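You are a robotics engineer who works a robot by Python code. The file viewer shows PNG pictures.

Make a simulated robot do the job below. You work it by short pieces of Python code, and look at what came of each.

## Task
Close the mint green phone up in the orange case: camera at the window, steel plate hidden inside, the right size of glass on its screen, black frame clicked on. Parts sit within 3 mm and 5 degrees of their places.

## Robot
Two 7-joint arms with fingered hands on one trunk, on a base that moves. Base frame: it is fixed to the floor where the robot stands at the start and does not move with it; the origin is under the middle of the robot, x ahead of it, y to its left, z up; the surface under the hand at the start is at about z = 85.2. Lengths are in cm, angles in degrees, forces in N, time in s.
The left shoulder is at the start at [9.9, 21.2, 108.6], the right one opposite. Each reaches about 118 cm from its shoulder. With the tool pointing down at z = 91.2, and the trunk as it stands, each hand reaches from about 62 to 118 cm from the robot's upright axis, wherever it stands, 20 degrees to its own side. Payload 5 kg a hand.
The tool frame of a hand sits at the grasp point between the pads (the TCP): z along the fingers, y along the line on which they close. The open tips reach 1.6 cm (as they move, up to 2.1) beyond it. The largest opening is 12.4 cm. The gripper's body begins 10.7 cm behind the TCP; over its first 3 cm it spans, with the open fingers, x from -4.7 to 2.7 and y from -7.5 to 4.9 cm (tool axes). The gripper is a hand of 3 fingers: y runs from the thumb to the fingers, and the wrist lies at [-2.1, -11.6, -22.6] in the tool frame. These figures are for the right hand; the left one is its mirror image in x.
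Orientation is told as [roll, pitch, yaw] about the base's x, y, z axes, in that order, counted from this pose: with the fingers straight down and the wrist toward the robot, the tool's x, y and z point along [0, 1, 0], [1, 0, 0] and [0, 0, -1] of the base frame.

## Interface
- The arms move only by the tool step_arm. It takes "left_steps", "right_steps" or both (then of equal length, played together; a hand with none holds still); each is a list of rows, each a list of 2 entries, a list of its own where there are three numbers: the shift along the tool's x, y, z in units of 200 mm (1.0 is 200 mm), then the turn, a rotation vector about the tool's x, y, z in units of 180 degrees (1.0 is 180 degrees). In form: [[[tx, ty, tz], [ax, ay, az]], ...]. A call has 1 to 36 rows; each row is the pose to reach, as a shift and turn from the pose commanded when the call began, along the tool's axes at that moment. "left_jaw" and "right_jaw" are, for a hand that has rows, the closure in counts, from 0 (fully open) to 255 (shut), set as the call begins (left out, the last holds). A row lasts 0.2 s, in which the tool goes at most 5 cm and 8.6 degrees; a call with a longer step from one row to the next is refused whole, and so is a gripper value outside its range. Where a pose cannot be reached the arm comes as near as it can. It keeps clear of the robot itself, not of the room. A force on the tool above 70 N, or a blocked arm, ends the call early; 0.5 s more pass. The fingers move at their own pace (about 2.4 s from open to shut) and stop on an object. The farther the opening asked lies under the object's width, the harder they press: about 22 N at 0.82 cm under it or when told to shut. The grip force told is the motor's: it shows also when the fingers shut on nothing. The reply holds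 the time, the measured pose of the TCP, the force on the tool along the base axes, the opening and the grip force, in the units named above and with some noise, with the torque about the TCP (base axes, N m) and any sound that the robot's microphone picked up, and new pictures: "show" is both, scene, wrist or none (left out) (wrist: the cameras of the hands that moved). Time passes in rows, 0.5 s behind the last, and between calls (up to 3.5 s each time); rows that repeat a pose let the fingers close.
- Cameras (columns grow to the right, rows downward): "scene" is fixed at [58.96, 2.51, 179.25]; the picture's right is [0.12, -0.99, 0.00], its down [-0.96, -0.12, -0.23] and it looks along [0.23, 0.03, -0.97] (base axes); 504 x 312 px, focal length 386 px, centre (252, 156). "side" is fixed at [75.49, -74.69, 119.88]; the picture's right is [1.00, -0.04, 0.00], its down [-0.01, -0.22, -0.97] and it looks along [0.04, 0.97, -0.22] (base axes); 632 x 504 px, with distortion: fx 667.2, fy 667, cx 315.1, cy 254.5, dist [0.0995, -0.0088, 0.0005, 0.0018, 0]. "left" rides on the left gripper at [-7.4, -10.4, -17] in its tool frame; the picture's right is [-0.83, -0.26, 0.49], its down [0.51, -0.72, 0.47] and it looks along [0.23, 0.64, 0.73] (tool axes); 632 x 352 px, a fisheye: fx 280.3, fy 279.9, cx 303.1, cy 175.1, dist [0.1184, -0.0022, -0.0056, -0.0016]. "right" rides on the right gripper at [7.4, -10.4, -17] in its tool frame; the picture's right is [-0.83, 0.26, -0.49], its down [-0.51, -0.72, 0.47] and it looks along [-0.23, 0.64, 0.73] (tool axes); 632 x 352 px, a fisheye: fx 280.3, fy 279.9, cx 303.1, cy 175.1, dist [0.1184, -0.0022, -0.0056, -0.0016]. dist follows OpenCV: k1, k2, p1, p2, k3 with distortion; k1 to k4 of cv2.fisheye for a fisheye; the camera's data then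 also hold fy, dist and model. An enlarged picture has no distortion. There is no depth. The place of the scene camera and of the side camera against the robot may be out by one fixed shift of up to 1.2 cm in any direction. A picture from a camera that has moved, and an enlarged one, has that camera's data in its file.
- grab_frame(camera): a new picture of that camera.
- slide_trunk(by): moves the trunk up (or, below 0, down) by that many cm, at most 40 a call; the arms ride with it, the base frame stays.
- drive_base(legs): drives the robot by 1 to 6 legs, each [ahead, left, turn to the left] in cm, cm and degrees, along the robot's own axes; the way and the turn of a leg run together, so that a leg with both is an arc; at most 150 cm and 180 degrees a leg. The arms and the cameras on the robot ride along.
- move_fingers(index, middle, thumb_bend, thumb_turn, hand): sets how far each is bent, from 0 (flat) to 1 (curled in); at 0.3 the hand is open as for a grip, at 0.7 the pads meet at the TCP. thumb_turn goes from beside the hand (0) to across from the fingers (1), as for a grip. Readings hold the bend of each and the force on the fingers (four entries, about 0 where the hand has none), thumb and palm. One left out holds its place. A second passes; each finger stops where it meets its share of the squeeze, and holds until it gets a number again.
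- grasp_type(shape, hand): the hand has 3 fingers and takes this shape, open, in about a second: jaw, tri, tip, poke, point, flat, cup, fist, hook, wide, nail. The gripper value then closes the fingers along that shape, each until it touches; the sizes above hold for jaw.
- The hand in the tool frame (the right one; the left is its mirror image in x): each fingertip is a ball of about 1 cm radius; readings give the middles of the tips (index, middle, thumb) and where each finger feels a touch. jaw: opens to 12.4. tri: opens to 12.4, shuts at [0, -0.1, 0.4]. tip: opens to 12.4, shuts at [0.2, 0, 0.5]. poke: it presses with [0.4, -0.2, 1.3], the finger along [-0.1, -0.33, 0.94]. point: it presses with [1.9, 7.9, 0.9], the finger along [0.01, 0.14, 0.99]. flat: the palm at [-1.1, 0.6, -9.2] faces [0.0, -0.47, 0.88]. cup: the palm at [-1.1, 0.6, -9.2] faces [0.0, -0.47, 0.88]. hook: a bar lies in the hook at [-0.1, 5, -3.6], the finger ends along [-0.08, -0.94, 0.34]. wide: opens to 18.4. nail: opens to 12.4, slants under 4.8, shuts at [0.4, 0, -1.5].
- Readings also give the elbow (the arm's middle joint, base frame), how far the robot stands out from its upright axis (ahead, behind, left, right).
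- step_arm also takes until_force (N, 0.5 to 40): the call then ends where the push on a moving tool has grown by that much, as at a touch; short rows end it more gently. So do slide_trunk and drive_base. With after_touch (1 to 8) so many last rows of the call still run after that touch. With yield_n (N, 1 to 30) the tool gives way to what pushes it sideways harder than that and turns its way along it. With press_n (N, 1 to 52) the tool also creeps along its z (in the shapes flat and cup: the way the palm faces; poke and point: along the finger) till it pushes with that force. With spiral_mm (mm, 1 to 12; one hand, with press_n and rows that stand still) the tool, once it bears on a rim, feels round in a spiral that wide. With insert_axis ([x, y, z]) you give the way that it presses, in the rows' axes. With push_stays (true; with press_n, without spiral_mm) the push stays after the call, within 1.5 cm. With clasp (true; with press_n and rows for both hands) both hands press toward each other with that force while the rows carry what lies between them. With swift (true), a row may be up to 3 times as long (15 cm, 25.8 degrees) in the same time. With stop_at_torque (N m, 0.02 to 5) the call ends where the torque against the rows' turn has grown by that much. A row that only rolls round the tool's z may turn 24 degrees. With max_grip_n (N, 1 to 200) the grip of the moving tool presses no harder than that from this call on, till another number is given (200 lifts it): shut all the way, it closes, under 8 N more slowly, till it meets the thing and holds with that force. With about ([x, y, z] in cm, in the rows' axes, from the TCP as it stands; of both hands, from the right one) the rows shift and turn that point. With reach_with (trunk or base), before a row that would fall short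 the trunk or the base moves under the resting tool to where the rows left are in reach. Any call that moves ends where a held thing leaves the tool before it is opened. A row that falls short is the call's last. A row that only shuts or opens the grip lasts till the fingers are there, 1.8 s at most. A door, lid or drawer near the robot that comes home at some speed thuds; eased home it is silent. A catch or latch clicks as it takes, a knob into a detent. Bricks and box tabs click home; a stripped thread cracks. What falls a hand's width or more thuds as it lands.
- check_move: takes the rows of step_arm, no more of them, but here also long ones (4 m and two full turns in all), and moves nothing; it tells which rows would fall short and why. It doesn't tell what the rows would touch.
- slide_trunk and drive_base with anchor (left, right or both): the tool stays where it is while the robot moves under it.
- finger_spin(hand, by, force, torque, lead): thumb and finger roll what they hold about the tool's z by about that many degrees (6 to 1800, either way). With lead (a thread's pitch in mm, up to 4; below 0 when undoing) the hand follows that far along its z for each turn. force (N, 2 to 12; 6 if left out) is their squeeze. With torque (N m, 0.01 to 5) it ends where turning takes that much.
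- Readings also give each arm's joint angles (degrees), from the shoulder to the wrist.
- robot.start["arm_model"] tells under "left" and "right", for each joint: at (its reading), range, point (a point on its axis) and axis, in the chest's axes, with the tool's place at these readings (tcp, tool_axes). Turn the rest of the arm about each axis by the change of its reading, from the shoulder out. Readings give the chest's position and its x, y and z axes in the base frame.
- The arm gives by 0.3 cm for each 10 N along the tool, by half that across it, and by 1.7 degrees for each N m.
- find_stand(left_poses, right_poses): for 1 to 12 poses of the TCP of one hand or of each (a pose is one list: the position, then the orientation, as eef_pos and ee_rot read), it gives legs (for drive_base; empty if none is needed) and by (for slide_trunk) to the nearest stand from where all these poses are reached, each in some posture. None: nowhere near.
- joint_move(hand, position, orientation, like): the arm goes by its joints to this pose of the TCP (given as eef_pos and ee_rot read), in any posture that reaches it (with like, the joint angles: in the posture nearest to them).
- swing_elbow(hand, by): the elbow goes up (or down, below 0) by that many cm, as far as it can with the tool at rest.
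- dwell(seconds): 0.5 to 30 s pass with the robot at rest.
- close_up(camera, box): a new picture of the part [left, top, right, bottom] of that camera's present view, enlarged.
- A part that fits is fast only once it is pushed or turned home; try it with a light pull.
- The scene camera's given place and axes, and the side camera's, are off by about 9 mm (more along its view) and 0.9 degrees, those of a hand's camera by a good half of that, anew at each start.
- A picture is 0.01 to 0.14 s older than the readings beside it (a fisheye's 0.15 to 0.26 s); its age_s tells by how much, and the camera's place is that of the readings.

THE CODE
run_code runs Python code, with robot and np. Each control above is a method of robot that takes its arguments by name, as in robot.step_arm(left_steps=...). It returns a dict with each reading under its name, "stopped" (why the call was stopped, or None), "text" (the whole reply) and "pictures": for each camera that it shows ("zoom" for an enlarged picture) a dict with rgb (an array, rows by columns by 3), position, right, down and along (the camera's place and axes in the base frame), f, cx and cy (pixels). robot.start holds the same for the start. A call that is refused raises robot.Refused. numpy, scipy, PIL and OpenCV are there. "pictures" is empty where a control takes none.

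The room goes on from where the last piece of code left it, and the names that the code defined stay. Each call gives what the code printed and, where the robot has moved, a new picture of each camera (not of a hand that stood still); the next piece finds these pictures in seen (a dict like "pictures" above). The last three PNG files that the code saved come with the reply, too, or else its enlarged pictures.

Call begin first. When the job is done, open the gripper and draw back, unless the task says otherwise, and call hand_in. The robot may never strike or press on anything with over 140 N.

Request:
begin()

```text
The code runs in /workdir/runs/start0.
time_s: 0.0
left_eef_pos: [75.48, 36.43, 113.43]
left_ee_rot: [0.0, 0.0, 0.1]
left_force: [-0.3, -0.2, -0.2]
left_moment: [0.01, 0.0, -0.02]
left_grip_width: 12.36
left_gripper_force: 0.0
left_shape: jaw
left_bend: [0.3, 0.3, 0.3, 0.97]
left_finger forces: [0.0, 0.0, 0.1, 0.0, 0.1, 0.1]
left_fingertips: [[-0.88, 7.12, 0.49], [1.57, 7.08, 0.47], [-0.05, -7.24, 0.2]]
left_joint angles: [106.6, 46.5, -22.8, 103.1, 57.2, -113.4, 27.6]
left_elbow: [43.33, 55.15, 100.45]
right_eef_pos: [62.3, -28.63, 108.57]
right_ee_rot: [0.0, 0.0, 0.0]
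right_force: [-0.1, 0.5, -0.5]
right_moment: [-0.02, -0.02, 0.01]
right_grip_width: 12.36
right_gripper_force: 0.1
right_shape: jaw
right_bend: [0.3, 0.3, 0.3, 0.97]
right_finger forces: [0.0, 0.0, 0.0, 0.0, 0.0, 0.0]
right_fingertips: [[0.89, 7.13, 0.37], [-1.57, 7.16, 0.45], [-0.01, -7.2, 0.22]]
right_joint angles: [105.8, 58.5, -30.7, 126.9, -108.2, 110.0, -129.5]
right_elbow: [35.96, -61.13, 101.86]
trunk travel left (down, up): [-27.5, 28.8]
robot x, y, heading: [-0.11, 0.13, -0.2]
stands out: [85.0, 29.7, 64.5, 70.6]
chest position: [8.35, 0.16, 109.79]
chest axes: [[0.8074, 0.0, -0.59], [0.0, 1.0, 0.0], [0.59, 0.0, 0.8074]]
at 0 s; pictures: scene, right, left, side
```

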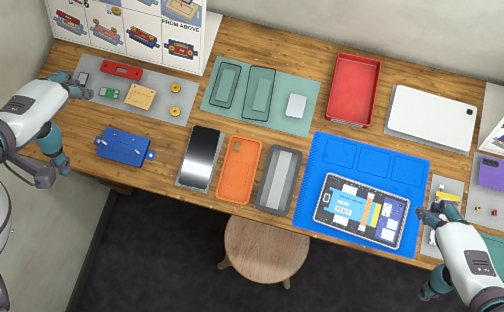

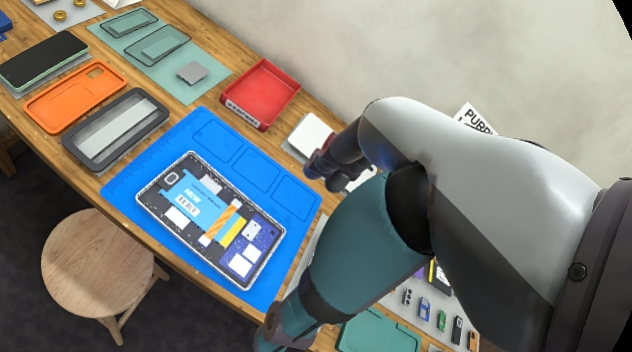

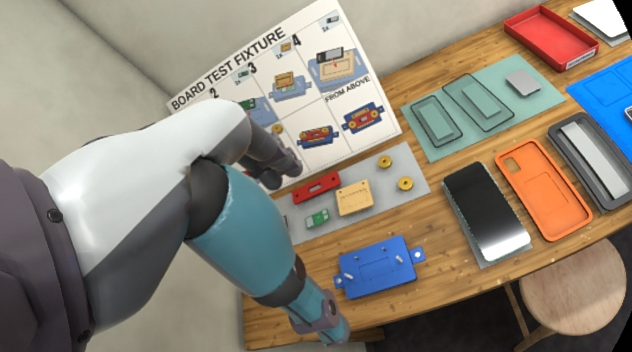

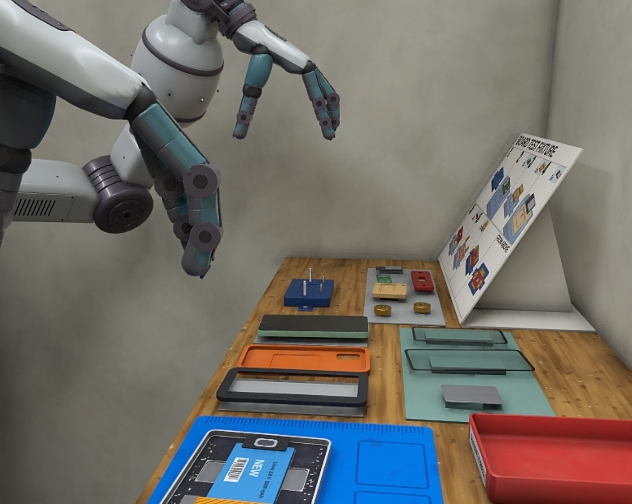

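```python
from PIL import Image
def save(p,name):
    Image.fromarray(np.asarray(p['rgb'] if isinstance(p,dict) else p).astype(np.uint8)).save(name)
r=robot.close_up(camera='scene',box=[165,110,315,225]); z1=r['pictures']['zoom']; save(z1,'a.png')
print({k:v for k,v in z1.items() if k!='rgb'}, z1['rgb'].shape)
r=robot.close_up(camera='scene',box=[190,45,330,145]); z2=r['pictures']['zoom']; save(z2,'b.png')
r=robot.close_up(camera='side',box=[200,295,400,435]); z3=r['pictures']['zoom']; save(z3,'c.png')
print(r['text'])
print({k:v for k,v in robot.start.items() if k not in('pictures','text')})
for c,p in robot.start['pictures'].items(): print(c,{k:v for k,v in p.items() if k!='rgb'})
```

```text
{'position': array([ 58.96,   2.51, 179.25]), 'right': array([ 0.1239, -0.9923,  0.    ]), 'down': array([-0.9649, -0.1204, -0.2333]), 'along': array([ 0.2315,  0.0289, -0.9724]), 'f': 1045.9, 'cx': 284.6, 'cy': 124.8, 'age_s': 0.092} (312, 504, 3)
3.17 times; it has an f, cx and cy of its own
{'stopped': None, 'time_s': 0.0, 'left_eef_pos': [75.48, 36.43, 113.43], 'left_ee_rot': [0.0, 0.0, 0.1], 'left_force': [-0.3, -0.2, -0.2], 'left_moment': [0.01, 0.0, -0.02], 'left_grip_width': 12.36, 'left_gripper_force': 0.0, 'left_shape': 'jaw', 'left_bend': [0.3, 0.3, 0.3, 0.97], 'left_finger forces': [0.0, 0.0, 0.1, 0.0, 0.1, 0.1], 'left_fingertips': [[-0.88, 7.12, 0.49], [1.57, 7.08, 0.47], [-0.05, -7.24, 0.2]], 'left_joint angles': [106.6, 46.5, -22.8, 103.1, 57.2, -113.4, 27.6], 'left_elbow': [43.33, 55.15, 100.45], 'right_eef_pos': [62.3, -28.63, 108.57], 'right_ee_rot': [0.0, 0.0, 0.0], 'right_force': [-0.1, 0.5, -0.5], 'right_moment': [-0.02, -0.02, 0.01], 'right_grip_width': 12.36, 'right_gripper_force': 0.1, 'right_shape': 'jaw', 'right_bend': [0.3, 0.3, 0.3, 0.97], 'right_finger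 forces': [0.0, 0.0, 0.0, 0.0, 0.0, 0.0], 'right_fingertips': [[0.89, 7.13, 0.37], [-1.57, 7.16, 0.45], [-0.01, -7.2, 0.22]], 'right_joint angles': [105.8, 58.5, -30.7, 126.9, -108.2, 110.0, -129.5], 'right_elbow': [35.96, -61.13, 101.86], 'trunk travel left (down, up)': [-27.5, 28.8], 'robot x, y, heading': [-0.11, 0.13, -0.2], 'stands out': [85.0, 29.7, 64.5, 70.6], 'chest position': [8.35, 0.16, 109.79], 'chest axes': [[0.8074, 0.0, -0.59], [0.0, 1.0, 0.0], [0.59, 0.0, 0.8074]], 'arm_model': {'left': {'at': [106.6, 46.53, -22.8, 103.11, 57.23, -113.37, 27.56], 'range': [[-66.0, 170.0], [-23.0, 147.0], [-147.0, 147.0], [2.0, 144.0], [-164.0, 164.0], [-115.0, 115.0], [-172.0, 172.0]], 'point': [[2.0, 12.79, 0.0], [2.0, 21.17, 0.0], [11.46, 31.59, 2.82], [33.56, 54.93, 12.87], [33.84, 51.26, 26.97], [29.53, 38.52, 53.82], [34.8, 38.52, 52.23]], 'axis': [[0.0, -1.0, 0.0], [-0.2858, 0.0, 0.9583], [-0.6593, -0.7258, -0.1966], [0.7519, -0.6342, -0.1802], [0.1435, 0.4243, -0.8941], [-0.134, -0.8868, -0.4423], [-0.957, 0.0, 0.29]], 'slides': [False, False, False, False, False, False, False], 'tcp': [52.18, 36.38, 42.44], 'tool_axes': [[-0.0002, 1.0, -0.0006], [0.8075, 0.0005, 0.5898], [0.5898, -0.0004, -0.8075]]}, 'right': {'at': [105.83, 58.47, -30.72, 126.89, -108.24, 110.01, -129.49], 'range': [[-66.0, 170.0], [-23.0, 147.0], [-147.0, 147.0], [2.0, 144.0], [-164.0, 164.0], [-115.0, 115.0], [-172.0, 172.0]], 'point': [[2.0, -12.8, 0.0], [2.0, -21.17, 0.0], [9.22, -33.41, 2.05], [26.73, -60.99, 10.22], [26.39, -52.62, 22.15], [21.75, -30.84, 42.29], [27.01, -30.84, 40.7]], 'axis': [[0.0, -1.0, 0.0], [0.2728, 0.0, -0.9621], [0.5031, -0.8524, 0.1426], [-0.8443, -0.4496, 0.2915], [-0.1545, 0.7253, 0.6709], [-0.223, 0.6359, -0.7388], [0.9573, -0.0003, -0.2892]], 'slides': [False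, False, False, False, False, False, False], 'tcp': [44.41, -28.71, 30.93], 'tool_axes': [[0.0003, 1.0, -0.0001], [0.8071, -0.0001, 0.5904], [0.5904, -0.0003, -0.8071]]}}}
scene {'position': array([ 58.96,   2.51, 179.25]), 'right': array([ 0.1239, -0.9923,  0.    ]), 'down': array([-0.9649, -0.1204, -0.2333]), 'along': array([ 0.2315,  0.0289, -0.9724]), 'f': 385.5, 'cx': 252.0, 'cy': 156.0, 'age_s': 0.092}
right {'position': array([ 52.01, -21.37, 125.49]), 'right': array([ 0.2618, -0.83  ,  0.4924]), 'down': array([-0.7218, -0.5071, -0.471 ]), 'along': array([ 0.6407, -0.2321, -0.732 ]), 'f': 280.3, 'cx': 303.1, 'cy': 175.1, 'fy': 279.9, 'dist': array([ 0.1184, -0.0022, -0.0056, -0.0016]), 'model': 'fisheye', 'age_s': 0.202}
left {'position': array([ 65.12,  29.  , 130.24]), 'right': array([-0.2622, -0.8306, -0.4914]), 'down': array([-0.7213,  0.5069, -0.472 ]), 'along': array([ 0.6411,  0.2307, -0.7319]), 'f': 280.3, 'cx': 303.1, 'cy': 175.1, 'fy': 279.9, 'dist': array([ 0.1184, -0.0022, -0.0056, -0.0016]), 'model': 'fisheye', 'age_s': 0.195}
side {'position': array([ 75.49, -74.69, 119.88]), 'right': array([ 0.9991, -0.0415,  0.    ]), 'down': array([-0.0093, -0.2246, -0.9744]), 'along': array([ 0.0405,  0.9736, -0.2248]), 'f': 667.2, 'cx': 315.1, 'cy': 254.5, 'fy': 667.0, 'dist': array([ 0.0995, -0.0088,  0.0005,  0.0018,  0.    ]), 'model': 'radial', 'age_s': 0.059}
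at 0 s; pictures: a.png, b.png, c.png
```

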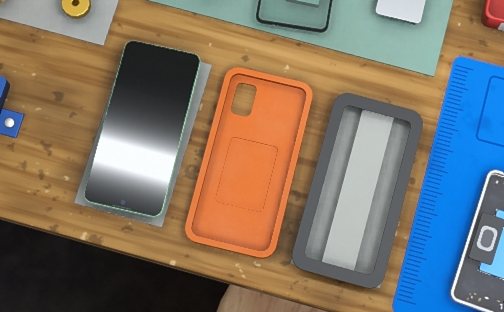

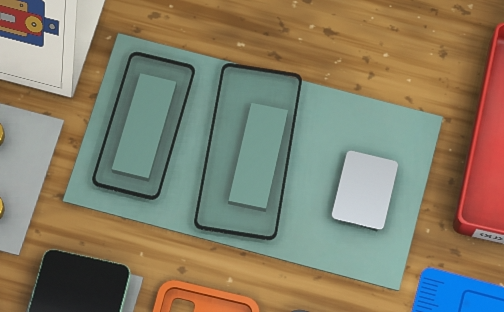

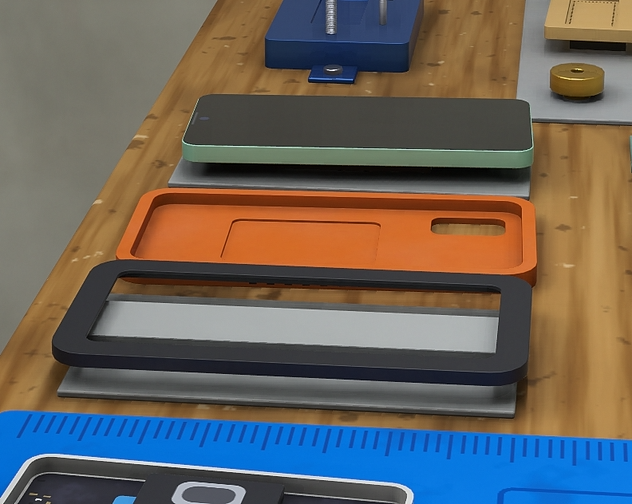

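```python
r=robot.close_up(camera='side',box=[245,300,385,380]); save(r['pictures']['zoom'],'a.png')
r=robot.close_up(camera='side',box=[395,315,545,425]); save(r['pictures']['zoom'],'b.png')
r=robot.close_up(camera='side',box=[210,340,380,430]); save(r['pictures']['zoom'],'c.png')
```

```text
at 0 s; pictures: a.png, b.png, c.png
```

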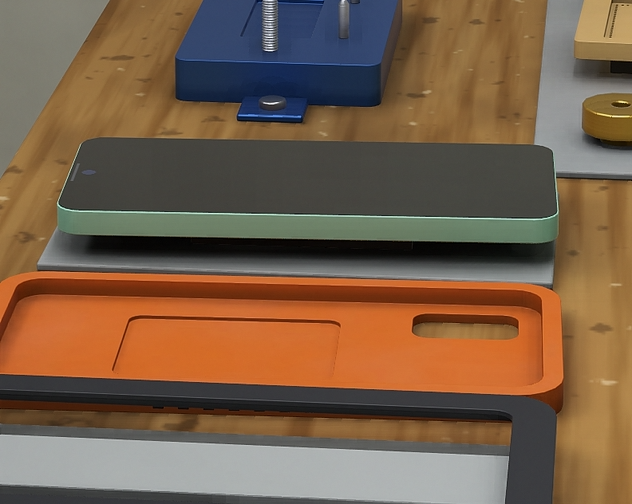

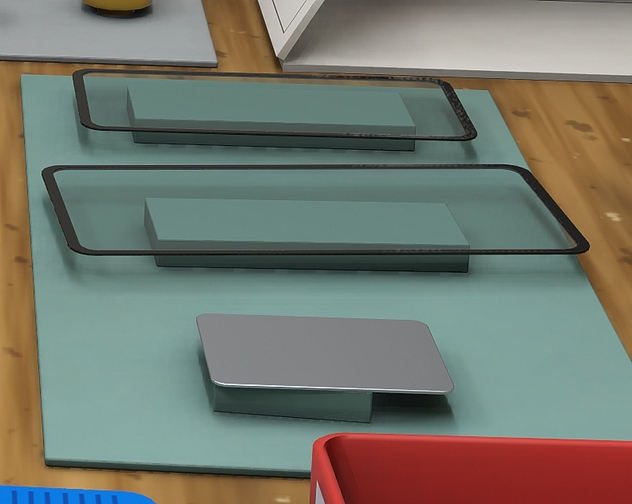

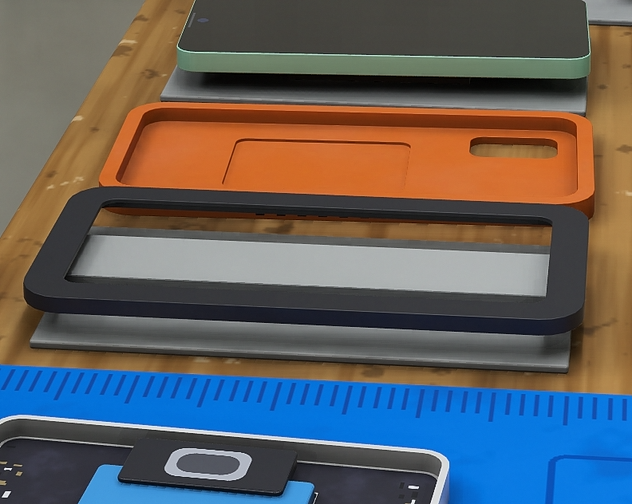

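```python
r=robot.close_up(camera='scene',box=[165,118,275,208]); save(r['pictures']['zoom'],'a.png')
r=robot.close_up(camera='left',box=[430,110,632,280]); save(r['pictures']['zoom'],'b.png')
r=robot.close_up(camera='right',box=[0,0,230,180]); save(r['pictures']['zoom'],'c.png')
```

```text
at 0 s; pictures: a.png, b.png, c.png
```

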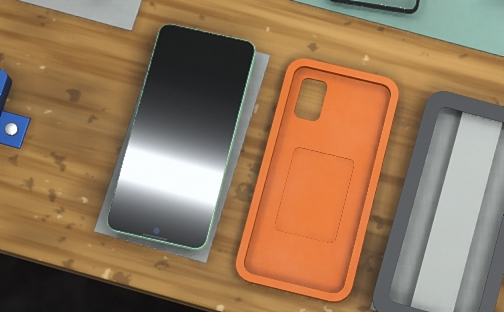

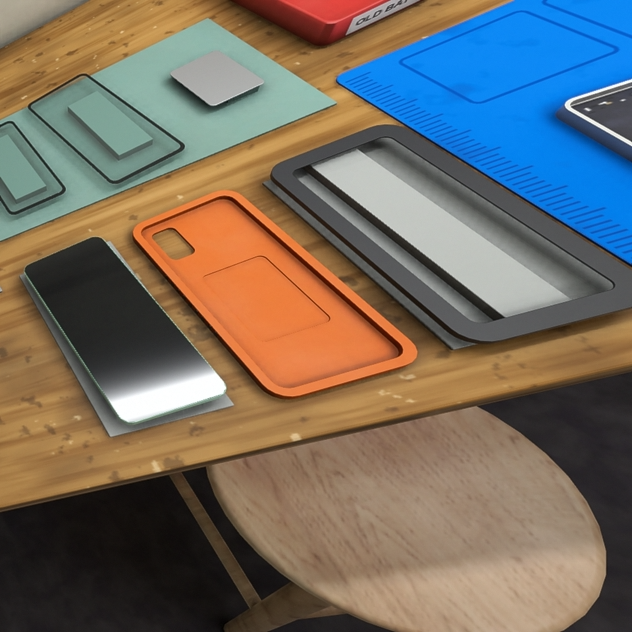

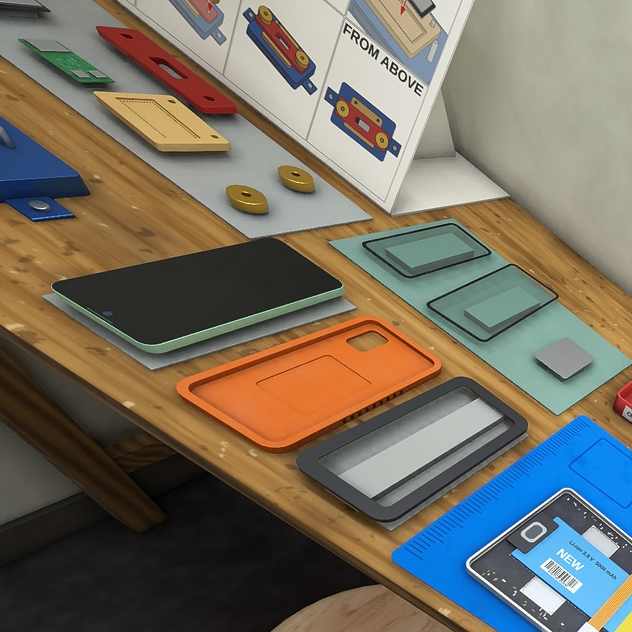

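```python
import cv2, pickle
from scipy.spatial.transform import Rotation as Rot
from scipy.optimize import least_squares
np.set_printoptions(precision=2,suppress=True,linewidth=160)
R0=np.array([[0,1,0],[1,0,0],[0,0,-1.]]).T
def Rof(rpy): return Rot.from_euler('xyz',rpy,degrees=True).as_matrix()@R0
def rpyof(R): return Rot.from_matrix(R@R0.T).as_euler('xyz',degrees=True)
def camR(p):
    M=np.array([p['right'],p['down'],p['along']],float).T
    U,_,Vt=np.linalg.svd(M); return U@Vt
def ray(p,uv):
    uv=np.asarray(uv,float)
    d=camR(p)@np.array([(uv[0]-p['cx'])/p['f'],(uv[1]-p['cy'])/p.get('fy',p['f']),1]); return d/np.linalg.norm(d)
def onz(p,uv,z):
    d=ray(p,uv); o=np.array(p['position']); return o+d*(z-o[2])/d[2]
def proj(p,X):
    X=np.atleast_2d(X); c=(X-np.array(p['position']))@camR(p)
    x=c[:,0]/c[:,2]; y=c[:,1]/c[:,2]
    if p.get('model')=='fisheye':
        r=np.hypot(c[:,0],c[:,1]); th=np.arctan2(r,c[:,2]); k=p['dist']
        td=th*(1+k[0]*th**2+k[1]*th**4+k[2]*th**6+k[3]*th**8); x=td*c[:,0]/r; y=td*c[:,1]/r
    elif p.get('model')=='radial':
        k=p['dist']; r2=x*x+y*y; s=1+k[0]*r2+k[1]*r2**2
        x,y=x*s+2*k[2]*x*y+k[3]*(r2+2*x*x), y*s+k[2]*(r2+2*y*y)+2*k[3]*x*y
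    return np.c_[p['cx']+p['f']*x,p['cy']+p.get('fy',p['f'])*y]
# rough positions from first scene zooms
for n,z,pts in [('phone',87.0,[(127,39),(203,53),(163,218),(83,203)]),('case',86.3,[(226,66),(315,82),(275,260),(182,243)]),('frame',87.2,[(335,91),(425,110),(382,285),(290,264)])]:
    P=np.array([onz(z1,u,z) for u in pts]); print(n,P.mean(0),[round(np.linalg.norm(P[i]-P[(i+1)%4]),2) for i in range(4)], np.degrees(np.arctan2(*((P[0]+P[1]-P[2]-P[3])[[1,0]]))))
for n,z,pts in [('gs',86.6,[(129,51),(196,64),(159,201),(91,187)]),('gb',86.6,[(222,63),(303,73),(276,241),(193,230)]),('plate',86.6,[(346,150),(399,158),(383,230),(331,221)])]:
    P=np.array([onz(z2,u,z) for u in pts]); print(n,P.mean(0),[round(np.linalg.norm(P[i]-P[(i+1)%4]),2) for i in range(4)], np.degrees(np.arctan2(*((P[0]+P[1]-P[2]-P[3])[[1,0]]))))
```

```text
phone [79.17 17.85 87.  ] [np.float64(7.19), np.float64(15.67), np.float64(7.29), np.float64(15.7)] -5.135267176352202
case [77.36  7.98 86.3 ] [np.float64(8.38), np.float64(16.79), np.float64(8.41), np.float64(16.83)] -5.5258965457787115
frame [76.14 -1.98 87.2 ] [np.float64(8.35), np.float64(16.33), np.float64(8.23), np.float64(16.26)] -7.771884446707338
gs [98.9  14.43 86.6 ] [np.float64(5.77), np.float64(12.53), np.float64(5.71), np.float64(12.49)] -6.340445929217507
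gb [97.73  5.55 86.6 ] [np.float64(6.85), np.float64(14.98), np.float64(6.79), np.float64(14.95)] -1.9991186434187573
plate [95.5  -4.28 86.6 ] [np.float64(4.4), np.float64(6.42), np.float64(4.27), np.float64(6.32)] -5.890013441107011
at 0 s; pictures: none, as the robot has not moved
```

```python
state={'last':robot.start}
cmd={h:(np.array(robot.start[h+'_eef_pos'],float),Rof(robot.start[h+'_ee_rot'])) for h in('left','right')}
def meas(h,r=None):
    r=r or state['last']; return np.array(r[h+'_eef_pos'],float),Rof(r[h+'_ee_rot'])
def mkrows(p0,Rr0,wps,ds=4.0,da=7.5,hold=0):
    rows=[]; pa,Ra=p0,Rr0
    for (pb,Rb) in wps:
        pb=np.array(pb,float)
        rv=Rot.from_matrix(Ra.T@Rb).as_rotvec()
        n=max(1,int(np.ceil(np.linalg.norm(pb-pa)/ds)),int(np.ceil(np.degrees(np.linalg.norm(rv))/da)))
        for i in range(1,n+1):
            s=i/n; p=pa+(pb-pa)*s; R=Ra@Rot.from_rotvec(rv*s).as_matrix()
            rows.append([(Rr0.T@(p-p0)/20).tolist(),(Rot.from_matrix(Rr0.T@R).as_rotvec()/np.pi).tolist()])
        pa,Ra=pb,Rb
    rows+= [rows[-1]]*hold
    return rows
def chk(h,wps,ds=20,da=30):
    p0,Rr0=cmd[h]
    rows=mkrows(p0,Rr0,[(p,Rof(o)) for p,o in wps],ds,da)
    r=robot.check_move(**{h+'_steps':rows}); return r
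r=chk('left',[([79,17.8,100],[0,0,0]),([79,17.8,100],[0,0,-95]),([79,17.8,88],[0,0,-95])]); print(r['text']); print(r.keys())
r=chk('left',[([79,17.8,100],[0,0,0]),([79,17.8,100],[0,0,85]),([79,17.8,88],[0,0,85])]); print(r['text'])
r=chk('right',[([77,8,100],[0,0,0]),([77,8,100],[0,0,85]),([77,8,88],[0,0,85])]); print(r['text'])
r=chk('right',[([77,8,100],[0,0,0]),([77,8,100],[0,0,-95]),([77,8,88],[0,0,-95])]); print(r['text'])
for h in('left','right'):
  for yaw in(-95,-50,-5,40,85,130,175,-140):
    for pos in ([79,17.8,88],[77,8,88],[97.7,5.5,88]):
        r=robot.find_stand(**{h+'_poses':[pos+[0,0,yaw]]}); print(h,yaw,pos,r.get('legs'),r.get('by'))
```

```text
every row is in reach
left fingertips at the last pose, as now bent (base frame): [[77.4, 10.7, 87.5], [79.9, 10.5, 87.4], [79.6, 24.9, 87.7]]
dict_keys(['stopped', 'text', 'every row is in reach', 'left fingertips at the last pose, as now bent (base frame)', 'pictures'])
every row is in reach
left fingertips at the last pose, as now bent (base frame): [[80.5, 24.7, 87.5], [78.0, 24.9, 87.4], [78.3, 10.6, 87.7]]
right hand would fall short: row 6, 7 (row 6: joint 7 at its end (1 is at the shoulder); short by 0.0 cm and 25.0 degrees; another posture of the arm reaches the last pose; with reach_with the robot looks for a place from which the rows are in reach)
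right fingertips at the last pose, as now bent (base frame): [[76.8, 15.1, 87.6], [79.3, 14.9, 87.5], [76.5, 0.7, 87.8]]
every row is in reach
right fingertips at the last pose, as now bent (base frame): [[77.4, 0.8, 87.6], [74.9, 0.9, 87.5], [77.7, 15.1, 87.8]]
left -95 [79, 17.8, 88] [] 0.0
left -95 [77, 8, 88] [] 0.0
left -95 [97.7, 5.5, 88] [[15.0, 0.0, 0.0]] -10.0
left -50 [79, 17.8, 88] [] 0.0
left -50 [77, 8, 88] [] 0.0
left -50 [97.7, 5.5, 88] [[7.5, 0.0, 0.0]] -10.0
left -5 [79, 17.8, 88] [] 0.0
left -5 [77, 8, 88] [] 0.0
left -5 [97.7, 5.5, 88] [[7.5, 0.0, 0.0]] 0.0
left 40 [79, 17.8, 88] [] 0.0
left 40 [77, 8, 88] [] 0.0
left 40 [97.7, 5.5, 88] [[7.5, 0.0, 0.0]] 0.0
left 85 [79, 17.8, 88] [] 0.0
left 85 [77, 8, 88] [] 0.0
left 85 [97.7, 5.5, 88] [[15.0, -7.5, 0.0]] 0.0
left 130 [79, 17.8, 88] [[7.5, 0.0, 0.0]] 0.0
left 130 [77, 8, 88] [[7.5, 0.0, 0.0]] 0.0
left 130 [97.7, 5.5, 88] [[15.0, -15.0, 0.0], [0.0, 0.0, -15.0]] 0.0
left 175 [79, 17.8, 88] [[7.5, 0.0, 0.0]] 0.0
left 175 [77, 8, 88] [[7.5, 0.0, 0.0]] 0.0
left 175 [97.7, 5.5, 88] [[15.0, -7.5, 0.0], [0.0, 0.0, -30.0]] -10.0
left -140 [79, 17.8, 88] [[7.5, 0.0, 0.0]] 0.0
left -140 [77, 8, 88] [[7.5, 0.0, 0.0]] 0.0
left -140 [97.7, 5.5, 88] [[15.0, 0.0, 0.0], [0.0, 0.0, -30.0]] 0.0
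right -95 [79, 17.8, 88] [[7.5, 7.5, 0.0]] 0.0
right -95 [77, 8, 88] [[7.5, 0.0, 0.0]] 0.0
right -95 [97.7, 5.5, 88] [[15.0, 22.5, 0.0]] 0.0
right -50 [79, 17.8, 88] [[7.5, 0.0, 0.0]] 0.0
right -50 [77, 8, 88] [] 0.0
right -50 [97.7, 5.5, 88] [[15.0, 0.0, 0.0]] 0.0
right -5 [79, 17.8, 88] [] 0.0
right -5 [77, 8, 88] [] 0.0
right -5 [97.7, 5.5, 88] [[7.5, 0.0, 0.0]] 0.0
right 40 [79, 17.8, 88] [] 0.0
right 40 [77, 8, 88] [] 0.0
right 40 [97.7, 5.5, 88] [[7.5, 7.5, 0.0]] 0.0
right 85 [79, 17.8, 88] [] -10.0
right 85 [77, 8, 88] [] 0.0
right 85 [97.7, 5.5, 88] [[15.0, 7.5, 0.0]] 0.0
right 130 [79, 17.8, 88] [[15.0, 0.0, 0.0]] 0.0
right 130 [77, 8, 88] [[7.5, 0.0, 0.0]] 0.0
right 130 [97.7, 5.5, 88] [[15.0, 0.0, 0.0], [0.0, 0.0, 30.0]] 0.0
right 175 [79, 17.8, 88] [[15.0, 7.5, 0.0]] 0.0
right 175 [77, 8, 88] [[15.0, 0.0, 0.0]] 0.0
right 175 [97.7, 5.5, 88] [[22.5, 22.5, 0.0], [0.0, 0.0, 15.0]] 0.0
right -140 [79, 17.8, 88] [[15.0, 7.5, 0.0]] 0.0
right -140 [77, 8, 88] [[7.5, 7.5, 0.0]] 0.0
right -140 [97.7, 5.5, 88] [[22.5, 22.5, 0.0]] 0.0
at 0 s; pictures: scene, side
```

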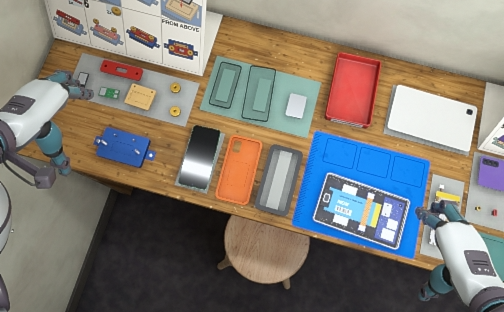

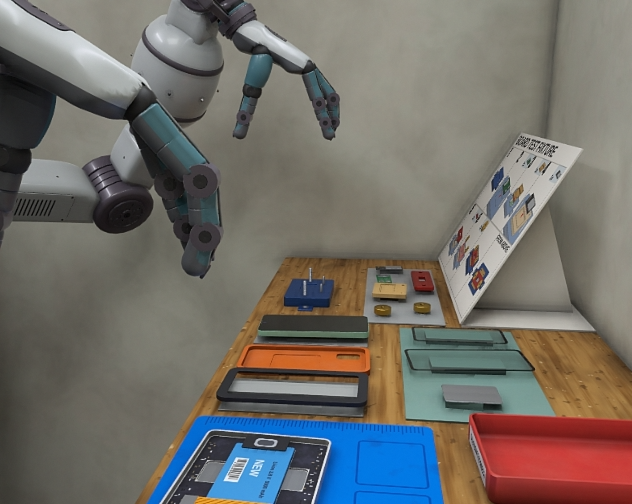

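```python
for h in('left','right'):
  for pos,yaw in [([95.5,-4.3,87],-6),([97.7,5.5,87],-92),([95,5.5,87],-92),([97.7,5.5,87],88),([95,5.5,87],88),([97.7,5.5,87],-2)]:
    r=chk(h,[([80,pos[1],100],[0,0,0]),([80,pos[1],100],[0,0,yaw]),(pos[:2]+[95],[0,0,yaw]),(pos,[0,0,yaw])]); print(h,pos,yaw,r['text'].split('\n')[0])
r=robot.close_up(camera='scene',box=[170,170,370,312]); save(r['pictures']['zoom'],'a.png')
```

```text
left [95.5, -4.3, 87] -6 every row is in reach
left [97.7, 5.5, 87] -92 every row is in reach
left [95, 5.5, 87] -92 every row is in reach
left [97.7, 5.5, 87] 88 every row is in reach
left [95, 5.5, 87] 88 every row is in reach
left [97.7, 5.5, 87] -2 every row is in reach
right [95.5, -4.3, 87] -6 every row is in reach
right [97.7, 5.5, 87] -92 right hand would fall short: row 7, 8 (row 7: the arm is stretched; short by 2.8 cm and 0.0 degrees; the last pose is in reach with the trunk moved by -15.0 cm; with reach_with the robot looks for a place from which the rows are in reach)
right [95, 5.5, 87] -92 every row is in reach
right [97.7, 5.5, 87] 88 right hand would fall short: row 5, 6, 7 (row 5: joint 7 at its end (1 is at the shoulder); short by 0.0 cm and 32.0 degrees; another posture of the arm reaches the last pose; with reach_with the robot looks for a place from which the rows are in reach)
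right [95, 5.5, 87] 88 right hand would fall short: row 5, 6, 7 (row 5: joint 7 at its end (1 is at the shoulder); short by 0.0 cm and 32.0 degrees; another posture of the arm reaches the last pose; with reach_with the robot looks for a place from which the rows are in reach)
right [97.7, 5.5, 87] -2 every row is in reach
at 0 s; pictures: scene, side, a.png
```

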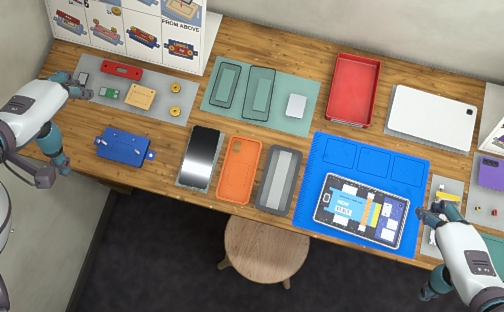

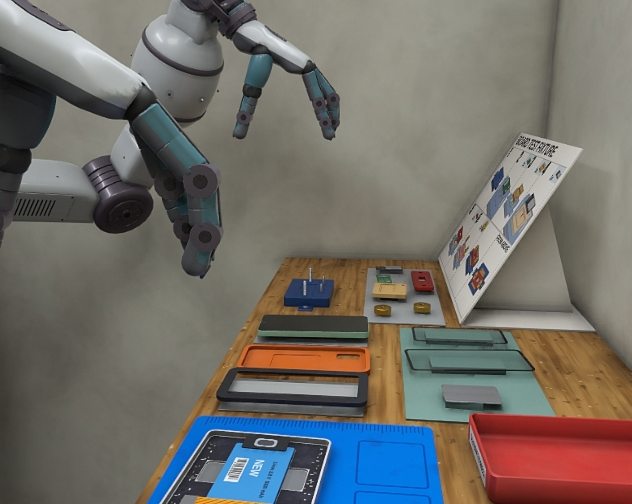

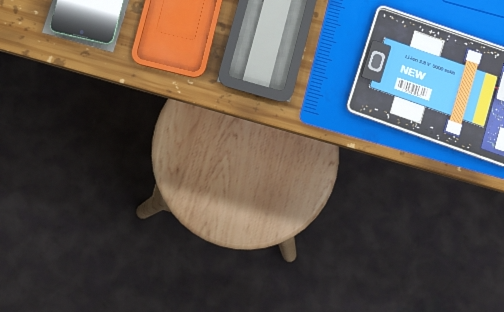

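```python
def brief(r,h):
    print(h,'pos',r[h+'_eef_pos'],'rot',r[h+'_ee_rot'],'F',r[h+'_force'],'w',r[h+'_grip_width'],'gf',r[h+'_gripper_force'],'ff',r[h+'_finger forces'],'stopped',r['stopped'])
    for l in r['text'].split('\n'):
        if any(w in l.lower() for w in('sound','click','thud','short','touch','slip','left the','mean')): print('   >',l)
def go(h,wps,ds=3.0,da=7.0,hold=0,jaw=None,verbose=True,**kw):
    p0,Rr0=cmd[h]
    W=[(np.array(p,float),Rof(o) if np.ndim(o)==1 else o) for p,o in wps]
    rows=mkrows(p0,Rr0,W,ds,da,hold)
    assert len(rows)<=36,len(rows)
    a={h+'_steps':rows}; a.update(kw)
    if jaw is not None: a[h+'_jaw']=int(jaw)
    r=robot.step_arm(**a); state['last']=r
    if r['stopped'] or 'press_n' in kw or 'yield_n' in kw or 'short' in r['text']: cmd[h]=meas(h,r)
    else: cmd[h]=W[-1]
    if verbose: brief(r,h)
    return r
def boxfor(p,pts,m=6):
    uv=proj(p,pts); H,Wd=p['rgb'].shape[:2]
    return [int(max(0,uv[:,0].min()-m)),int(max(0,uv[:,1].min()-m)),int(min(Wd,uv[:,0].max()+m)),int(min(H,uv[:,1].max()+m))]
def zoom(cam,c,hx,hy,hz=0.5,base=None):
    p=base or robot.grab_frame(camera=cam)['pictures'][cam]
    pts=np.array([[c[0]+a*hx,c[1]+b*hy,c[2]+d*hz] for a in(-1,1) for b in(-1,1) for d in(-1,1)])
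    z=robot.close_up(camera=cam,box=boxfor(p,pts,2))['pictures']['zoom']
    z['cam']=cam; z['base']={k:v for k,v in p.items() if k!='rgb'}
    if cam in('left','right'): z['tcp']=meas(cam); z['cmd']=cmd[cam]
    return z
# fixed camera views before the hand comes in
fixedviews={}
C0={'phone':(79.2,17.85,87),'case':(77.4,8,86.3),'frame':(76.1,-2,87),'gb':(97.7,5.5,86.6),'gs':(98.9,14.4,86.6),'plate':(95.5,-4.3,86.6)}
for cam in('scene','side'):
    b=robot.grab_frame(camera=cam)['pictures'][cam]; fixedviews[cam,'full']=b
    for n,c in C0.items():
        fixedviews[cam,n]=zoom(cam,c,5.5 if n=='plate' else 10.5,4 if n=='plate' else 6.5,1,base=b)
r=go('left',[([72,16,102],[0,0,0])],hold=2)
print(r['text'])
b=robot.grab_frame(camera='left')['pictures']['left']
z=zoom('left',(78,8,86.5),10,15,base=b); save(z,'a.png'); print({k:v for k,v in z.items() if k!='rgb'})
```

```text
left pos [71.96, 16.09, 101.92] rot [0.0, 0.0, 0.2] F [-0.1, -0.4, -0.1] w 12.37 gf 0.1 ff [0.0, 0.0, 0.0, 0.0, 0.1, 0.0] stopped None
   > left_mean force: [-0.15, -0.21, -0.27]
   > right_mean force: [-0.33, -0.16, -0.28]
time_s: 2.2
left_eef_pos: [71.96, 16.09, 101.92]
left_ee_rot: [0.0, 0.0, 0.2]
left_force: [-0.1, -0.4, -0.1]
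left_mean force: [-0.15, -0.21, -0.27]
left_moment: [0.0, 0.0, 0.02]
left_grip_width: 12.37
left_gripper_force: 0.1
left_shape: jaw
left_bend: [0.3, 0.3, 0.3, 0.97]
left_finger forces: [0.0, 0.0, 0.0, 0.0, 0.1, 0.0]
left_fingertips: [[-0.88, 7.12, 0.49], [1.57, 7.08, 0.47], [-0.05, -7.24, 0.2]]
left_joint angles: [113.1, 46.0, -52.6, 119.0, 59.9, -102.6, 58.4]
left_elbow: [45.06, 53.52, 102.92]
right_eef_pos: [62.28, -28.58, 108.59]
right_ee_rot: [0.0, 0.0, 0.0]
right_force: [-0.2, 0.2, -0.2]
right_mean force: [-0.33, -0.16, -0.28]
right_moment: [0.01, 0.01, 0.0]
right_grip_width: 12.39
right_gripper_force: 0.0
right_shape: jaw
right_bend: [0.3, 0.3, 0.3, 0.97]
right_finger forces: [0.1, 0.0, 0.0, 0.1, 0.0, 0.0]
right_fingertips: [[0.89, 7.13, 0.37], [-1.57, 7.16, 0.45], [-0.01, -7.2, 0.22]]
right_joint angles: [105.7, 58.5, -30.7, 126.9, -108.3, 109.9, -129.5]
right_elbow: [35.88, -61.24, 102.76]
left joints allow a turn about the tool's z of: [220.0, -120.0]
trunk travel left (down, up): [-27.5, 28.8]
robot x, y, heading: [-0.11, 0.13, -0.2]
stands out: [81.5, 29.7, 62.8, 70.6]
chest position: [8.24, -0.07, 109.89]
chest axes: [[0.8079, -0.0001, -0.5893], [-0.0001, 1.0, -0.0003], [0.5893, 0.0003, 0.8079]]
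{'position': array([ 61.57,   8.69, 118.94]), 'right': array([-0.26, -0.83, -0.49]), 'down': array([-0.72,  0.51, -0.47]), 'along': array([ 0.64,  0.23, -0.73]), 'f': 470.1, 'cx': 39.5, 'cy': 234.1, 'age_s': 0.18, 'cam': 'left', 'base': {'position': array([ 61.57,   8.69, 118.94]), 'right': array([-0.26, -0.83, -0.49]), 'down': array([-0.72,  0.51, -0.47]), 'along': array([ 0.64,  0.23, -0.73]), 'f': 280.3, 'cx': 303.1, 'cy': 175.1, 'fy': 279.9, 'dist': array([ 0.12, -0.  , -0.01, -0.  ]), 'model': 'fisheye', 'age_s': 0.18}, 'tcp': (array([ 71.96,  16.09, 101.92]), array([[-0.,  1.,  0.],
       [ 1.,  0.,  0.],
       [ 0.,  0., -1.]])), 'cmd': (array([ 72.,  16., 102.]), array([[ 0.,  1.,  0.],
       [ 1.,  0.,  0.],
       [ 0.,  0., -1.]]))}
at 2 s; pictures: scene, left, side, a.png
```

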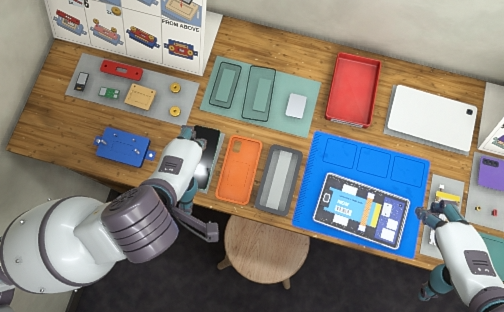

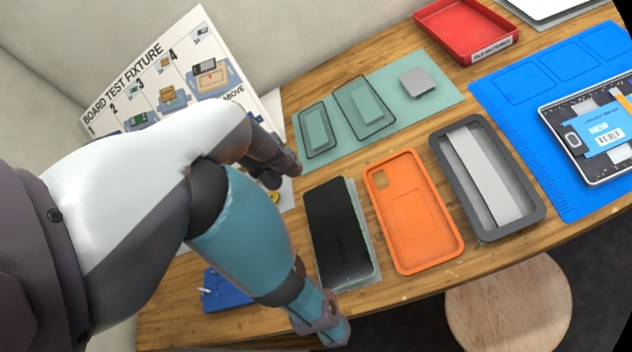

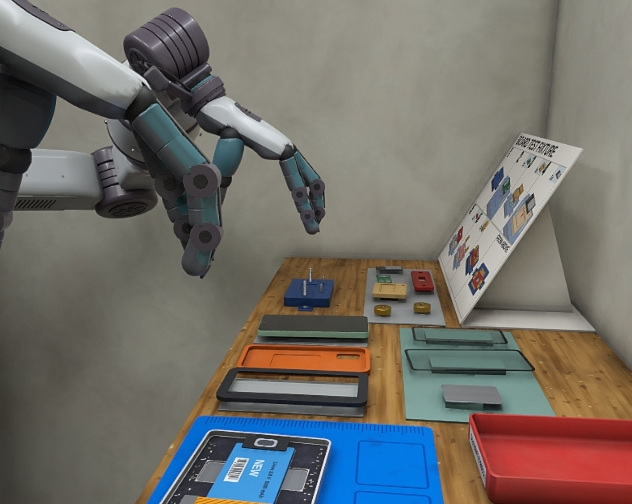

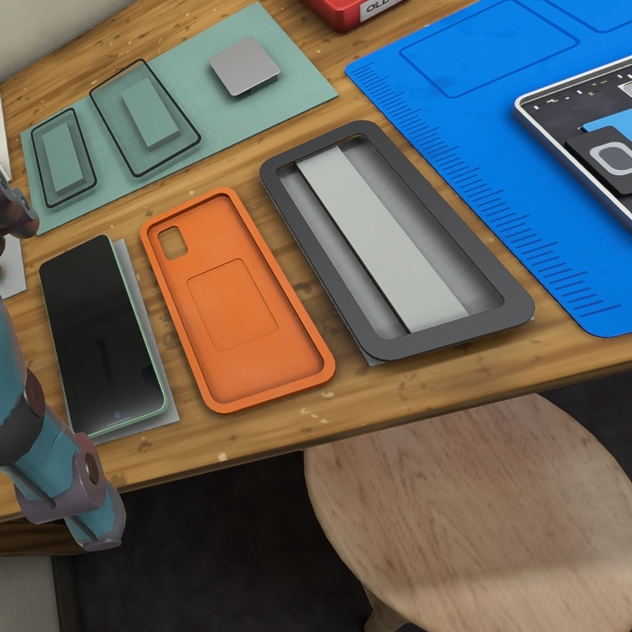

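```python
views=[]
def snap(names,cam='left',tag=None):
    b=robot.grab_frame(camera=cam)['pictures'][cam]; b['tcp']=meas(cam); b['cmd']=cmd[cam]; b['cam']=cam
    v={'full':b,'tag':tag}
    for n in names:
        c=C0[n]; v[n]=zoom(cam,c,4.5 if n=='plate' else 9.5,3.5 if n=='plate' else 5.3,0.8,base=b)
    views.append(v); return v
def montage(ims,name,cols=3,h=None):
    ims=[np.asarray(i['rgb'] if isinstance(i,dict) else i) for i in ims]
    H=max(i.shape[0] for i in ims); W=max(i.shape[1] for i in ims)
    rows=(len(ims)+cols-1)//cols; M=np.zeros((rows*H,cols*W,3),np.uint8)
    for k,i in enumerate(ims): M[k//cols*H:k//cols*H+i.shape[0],k%cols*W:k%cols*W+i.shape[1]]=i
    if h: M=cv2.resize(M,None,fx=h,fy=h,interpolation=cv2.INTER_AREA)
    save(M,name)
def viewpose(c,rpy,off=(-7,0,11)):
    R=Rof(rpy); return np.array(c)-R@np.array(off)
snap(['case','frame','phone','plate','gb'])
for rpy in ([0,0,-45],[0,0,-95]):
    p=viewpose(C0['case'],rpy); go('left',[(p,rpy)],hold=3); snap(['case','frame','phone'])
montage([v['case'] for v in views],'a.png')
```

```text
left pos [82.21, 12.85, 97.07] rot [-0.1, -0.3, -45.2] F [0.2, -0.3, -0.2] w 12.37 gf 0.0 ff [0.1, 0.1, 0.0, 0.1, 0.1, 0.1] stopped None
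   > left_mean force: [0.21, -0.5, -0.08]
   > right_mean force: [0.19, 0.0, -0.06]
left pos [84.26, 7.36, 97.15] rot [0.0, -0.2, -95.0] F [-0.4, 0.0, -0.4] w 12.37 gf 0.0 ff [0.1, 0.0, 0.1, 0.1, 0.1, 0.1] stopped None
   > left_mean force: [-0.03, 0.16, -0.08]
   > right_mean force: [0.11, 0.14, 0.28]
at 7 s; pictures: scene, left, side, a.png
```

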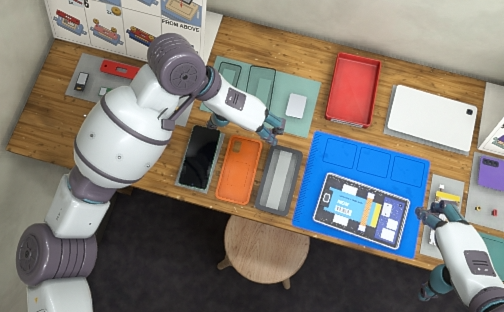

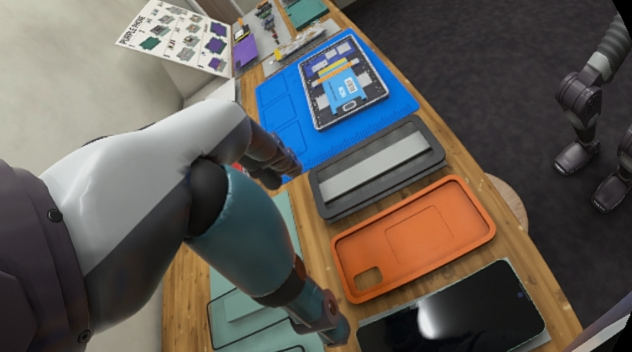

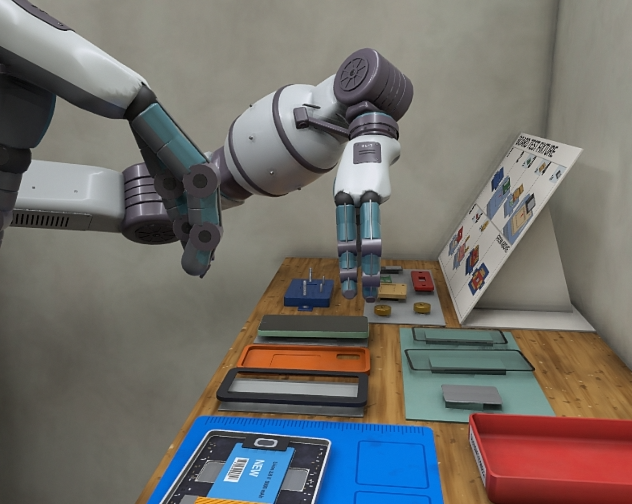

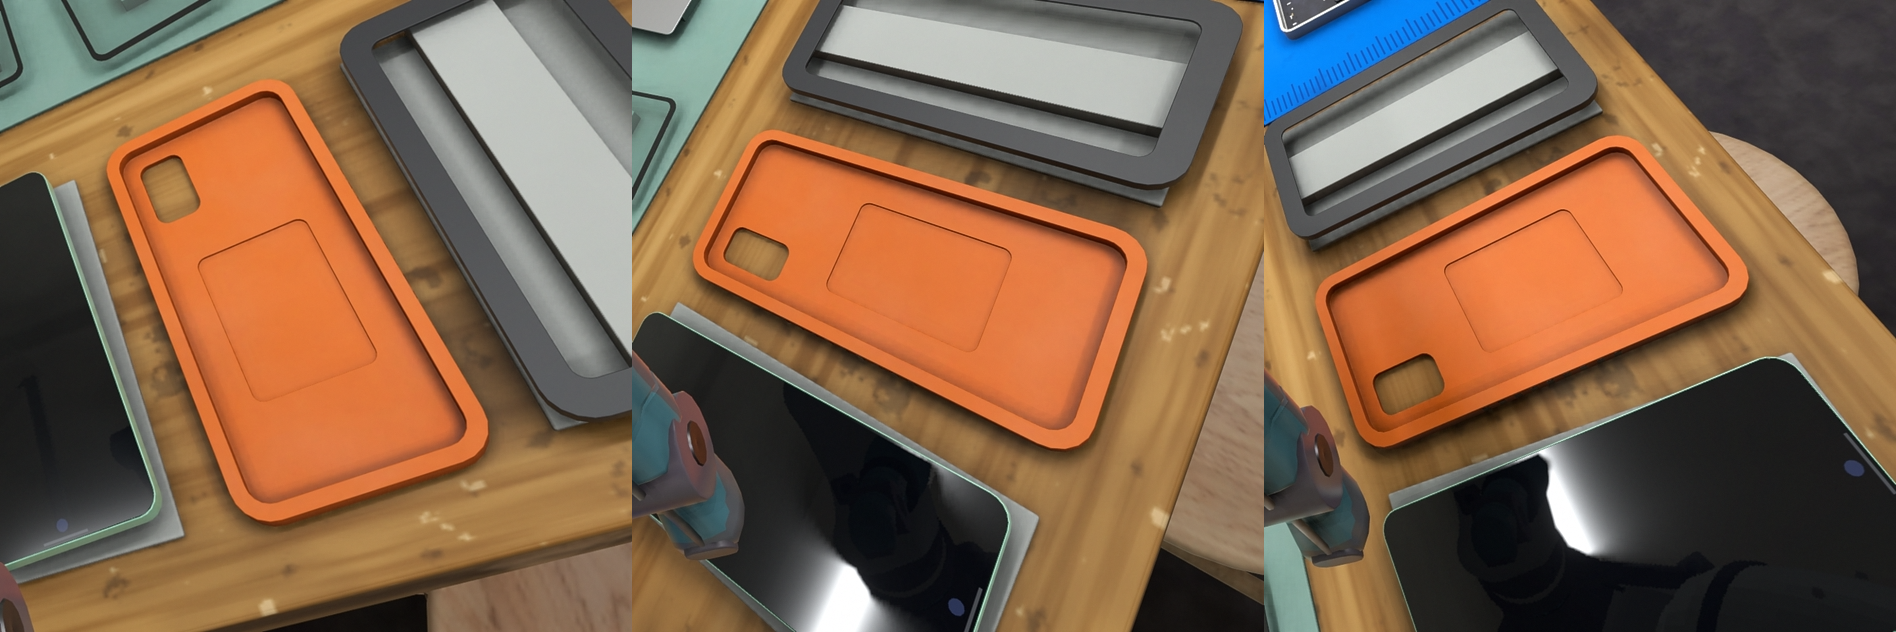

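```python
import builtins
def brief(r,h):
    print(h,'pos',r[h+'_eef_pos'],'rot',r[h+'_ee_rot'],'F',r.get(h+'_mean force',r[h+'_force']),'w',r[h+'_grip_width'],'gf',r[h+'_gripper_force'],'ff',r[h+'_finger forces'],'elb',r[h+'_elbow'],'stopped',r['stopped'])
    for l in r['text'].split('\n'):
        if any(w in l.lower() for w in('sound','click','thud','short','touch','slip','left the','heard')): print('   >',l)
for rpy,off in (([0,0,0],(-7,0,9)),([0,0,45],(-7,0,11)),([0,0,85],(-7,0,11)),([0,20,20],(-7,0,12)),([-20,0,0],(-7,0,12)),([15,-10,-20],(-7,0,12))):
    p=viewpose(C0['case'],rpy,off); print(p); go('left',[(p,rpy)],hold=3); snap(['case','frame','phone'])
montage([v['case'] for v in views[3:]],'a.png')
```

```text
[77.4 15.  95.3]
left pos [77.38, 14.89, 95.33] rot [0.0, -0.1, -0.3] F [0.0, 0.47, -0.16] w 12.37 gf 0.2 ff [0.0, 0.1, 0.0, 0.0, 0.0, 0.0] elb [45.48, 51.97, 99.08] stopped None
[72.45 12.95 97.3 ]
left pos [72.29, 12.92, 97.12] rot [0.1, 0.2, 44.9] F [0.12, -0.08, -0.36] w 12.37 gf 0.0 ff [0.0, 0.0, 0.0, 0.0, 0.0, 0.0] elb [49.49, 48.11, 113.26] stopped None
[70.43  8.61 97.3 ]
left pos [70.35, 8.75, 97.22] rot [0.1, 0.0, 84.9] F [-0.56, 0.38, -0.06] w 12.37 gf 0.0 ff [0.1, 0.1, 0.0, 0.1, 0.0, 0.1] elb [51.6, 38.1, 125.53] stopped None
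[78.86 15.98 97.58]
left pos [78.78, 15.9, 97.47] rot [0.1, 19.8, 19.8] F [0.56, -0.18, -0.04] w 12.37 gf 0.0 ff [0.0, 0.0, 0.1, 0.1, 0.1, 0.0] elb [46.16, 50.26, 120.36] stopped None
[77.4  18.68 95.18]
left pos [77.48, 18.64, 95.01] rot [-20.0, 0.1, -0.1] F [0.24, -0.26, 0.48] w 12.37 gf 0.2 ff [0.0, 0.1, 0.0, 0.0, 0.0, 0.0] elb [36.04, 61.19, 113.47] stopped None
[76.46 12.23 99.5 ]
left pos [76.36, 12.18, 99.36] rot [14.9, -10.2, -20.2] F [0.1, -0.06, -0.03] w 12.37 gf 0.1 ff [0.0, 0.0, 0.0, 0.0, 0.0, 0.0] elb [42.46, 54.48, 120.08] stopped None
at 21 s; pictures: scene, left, side, a.png
```

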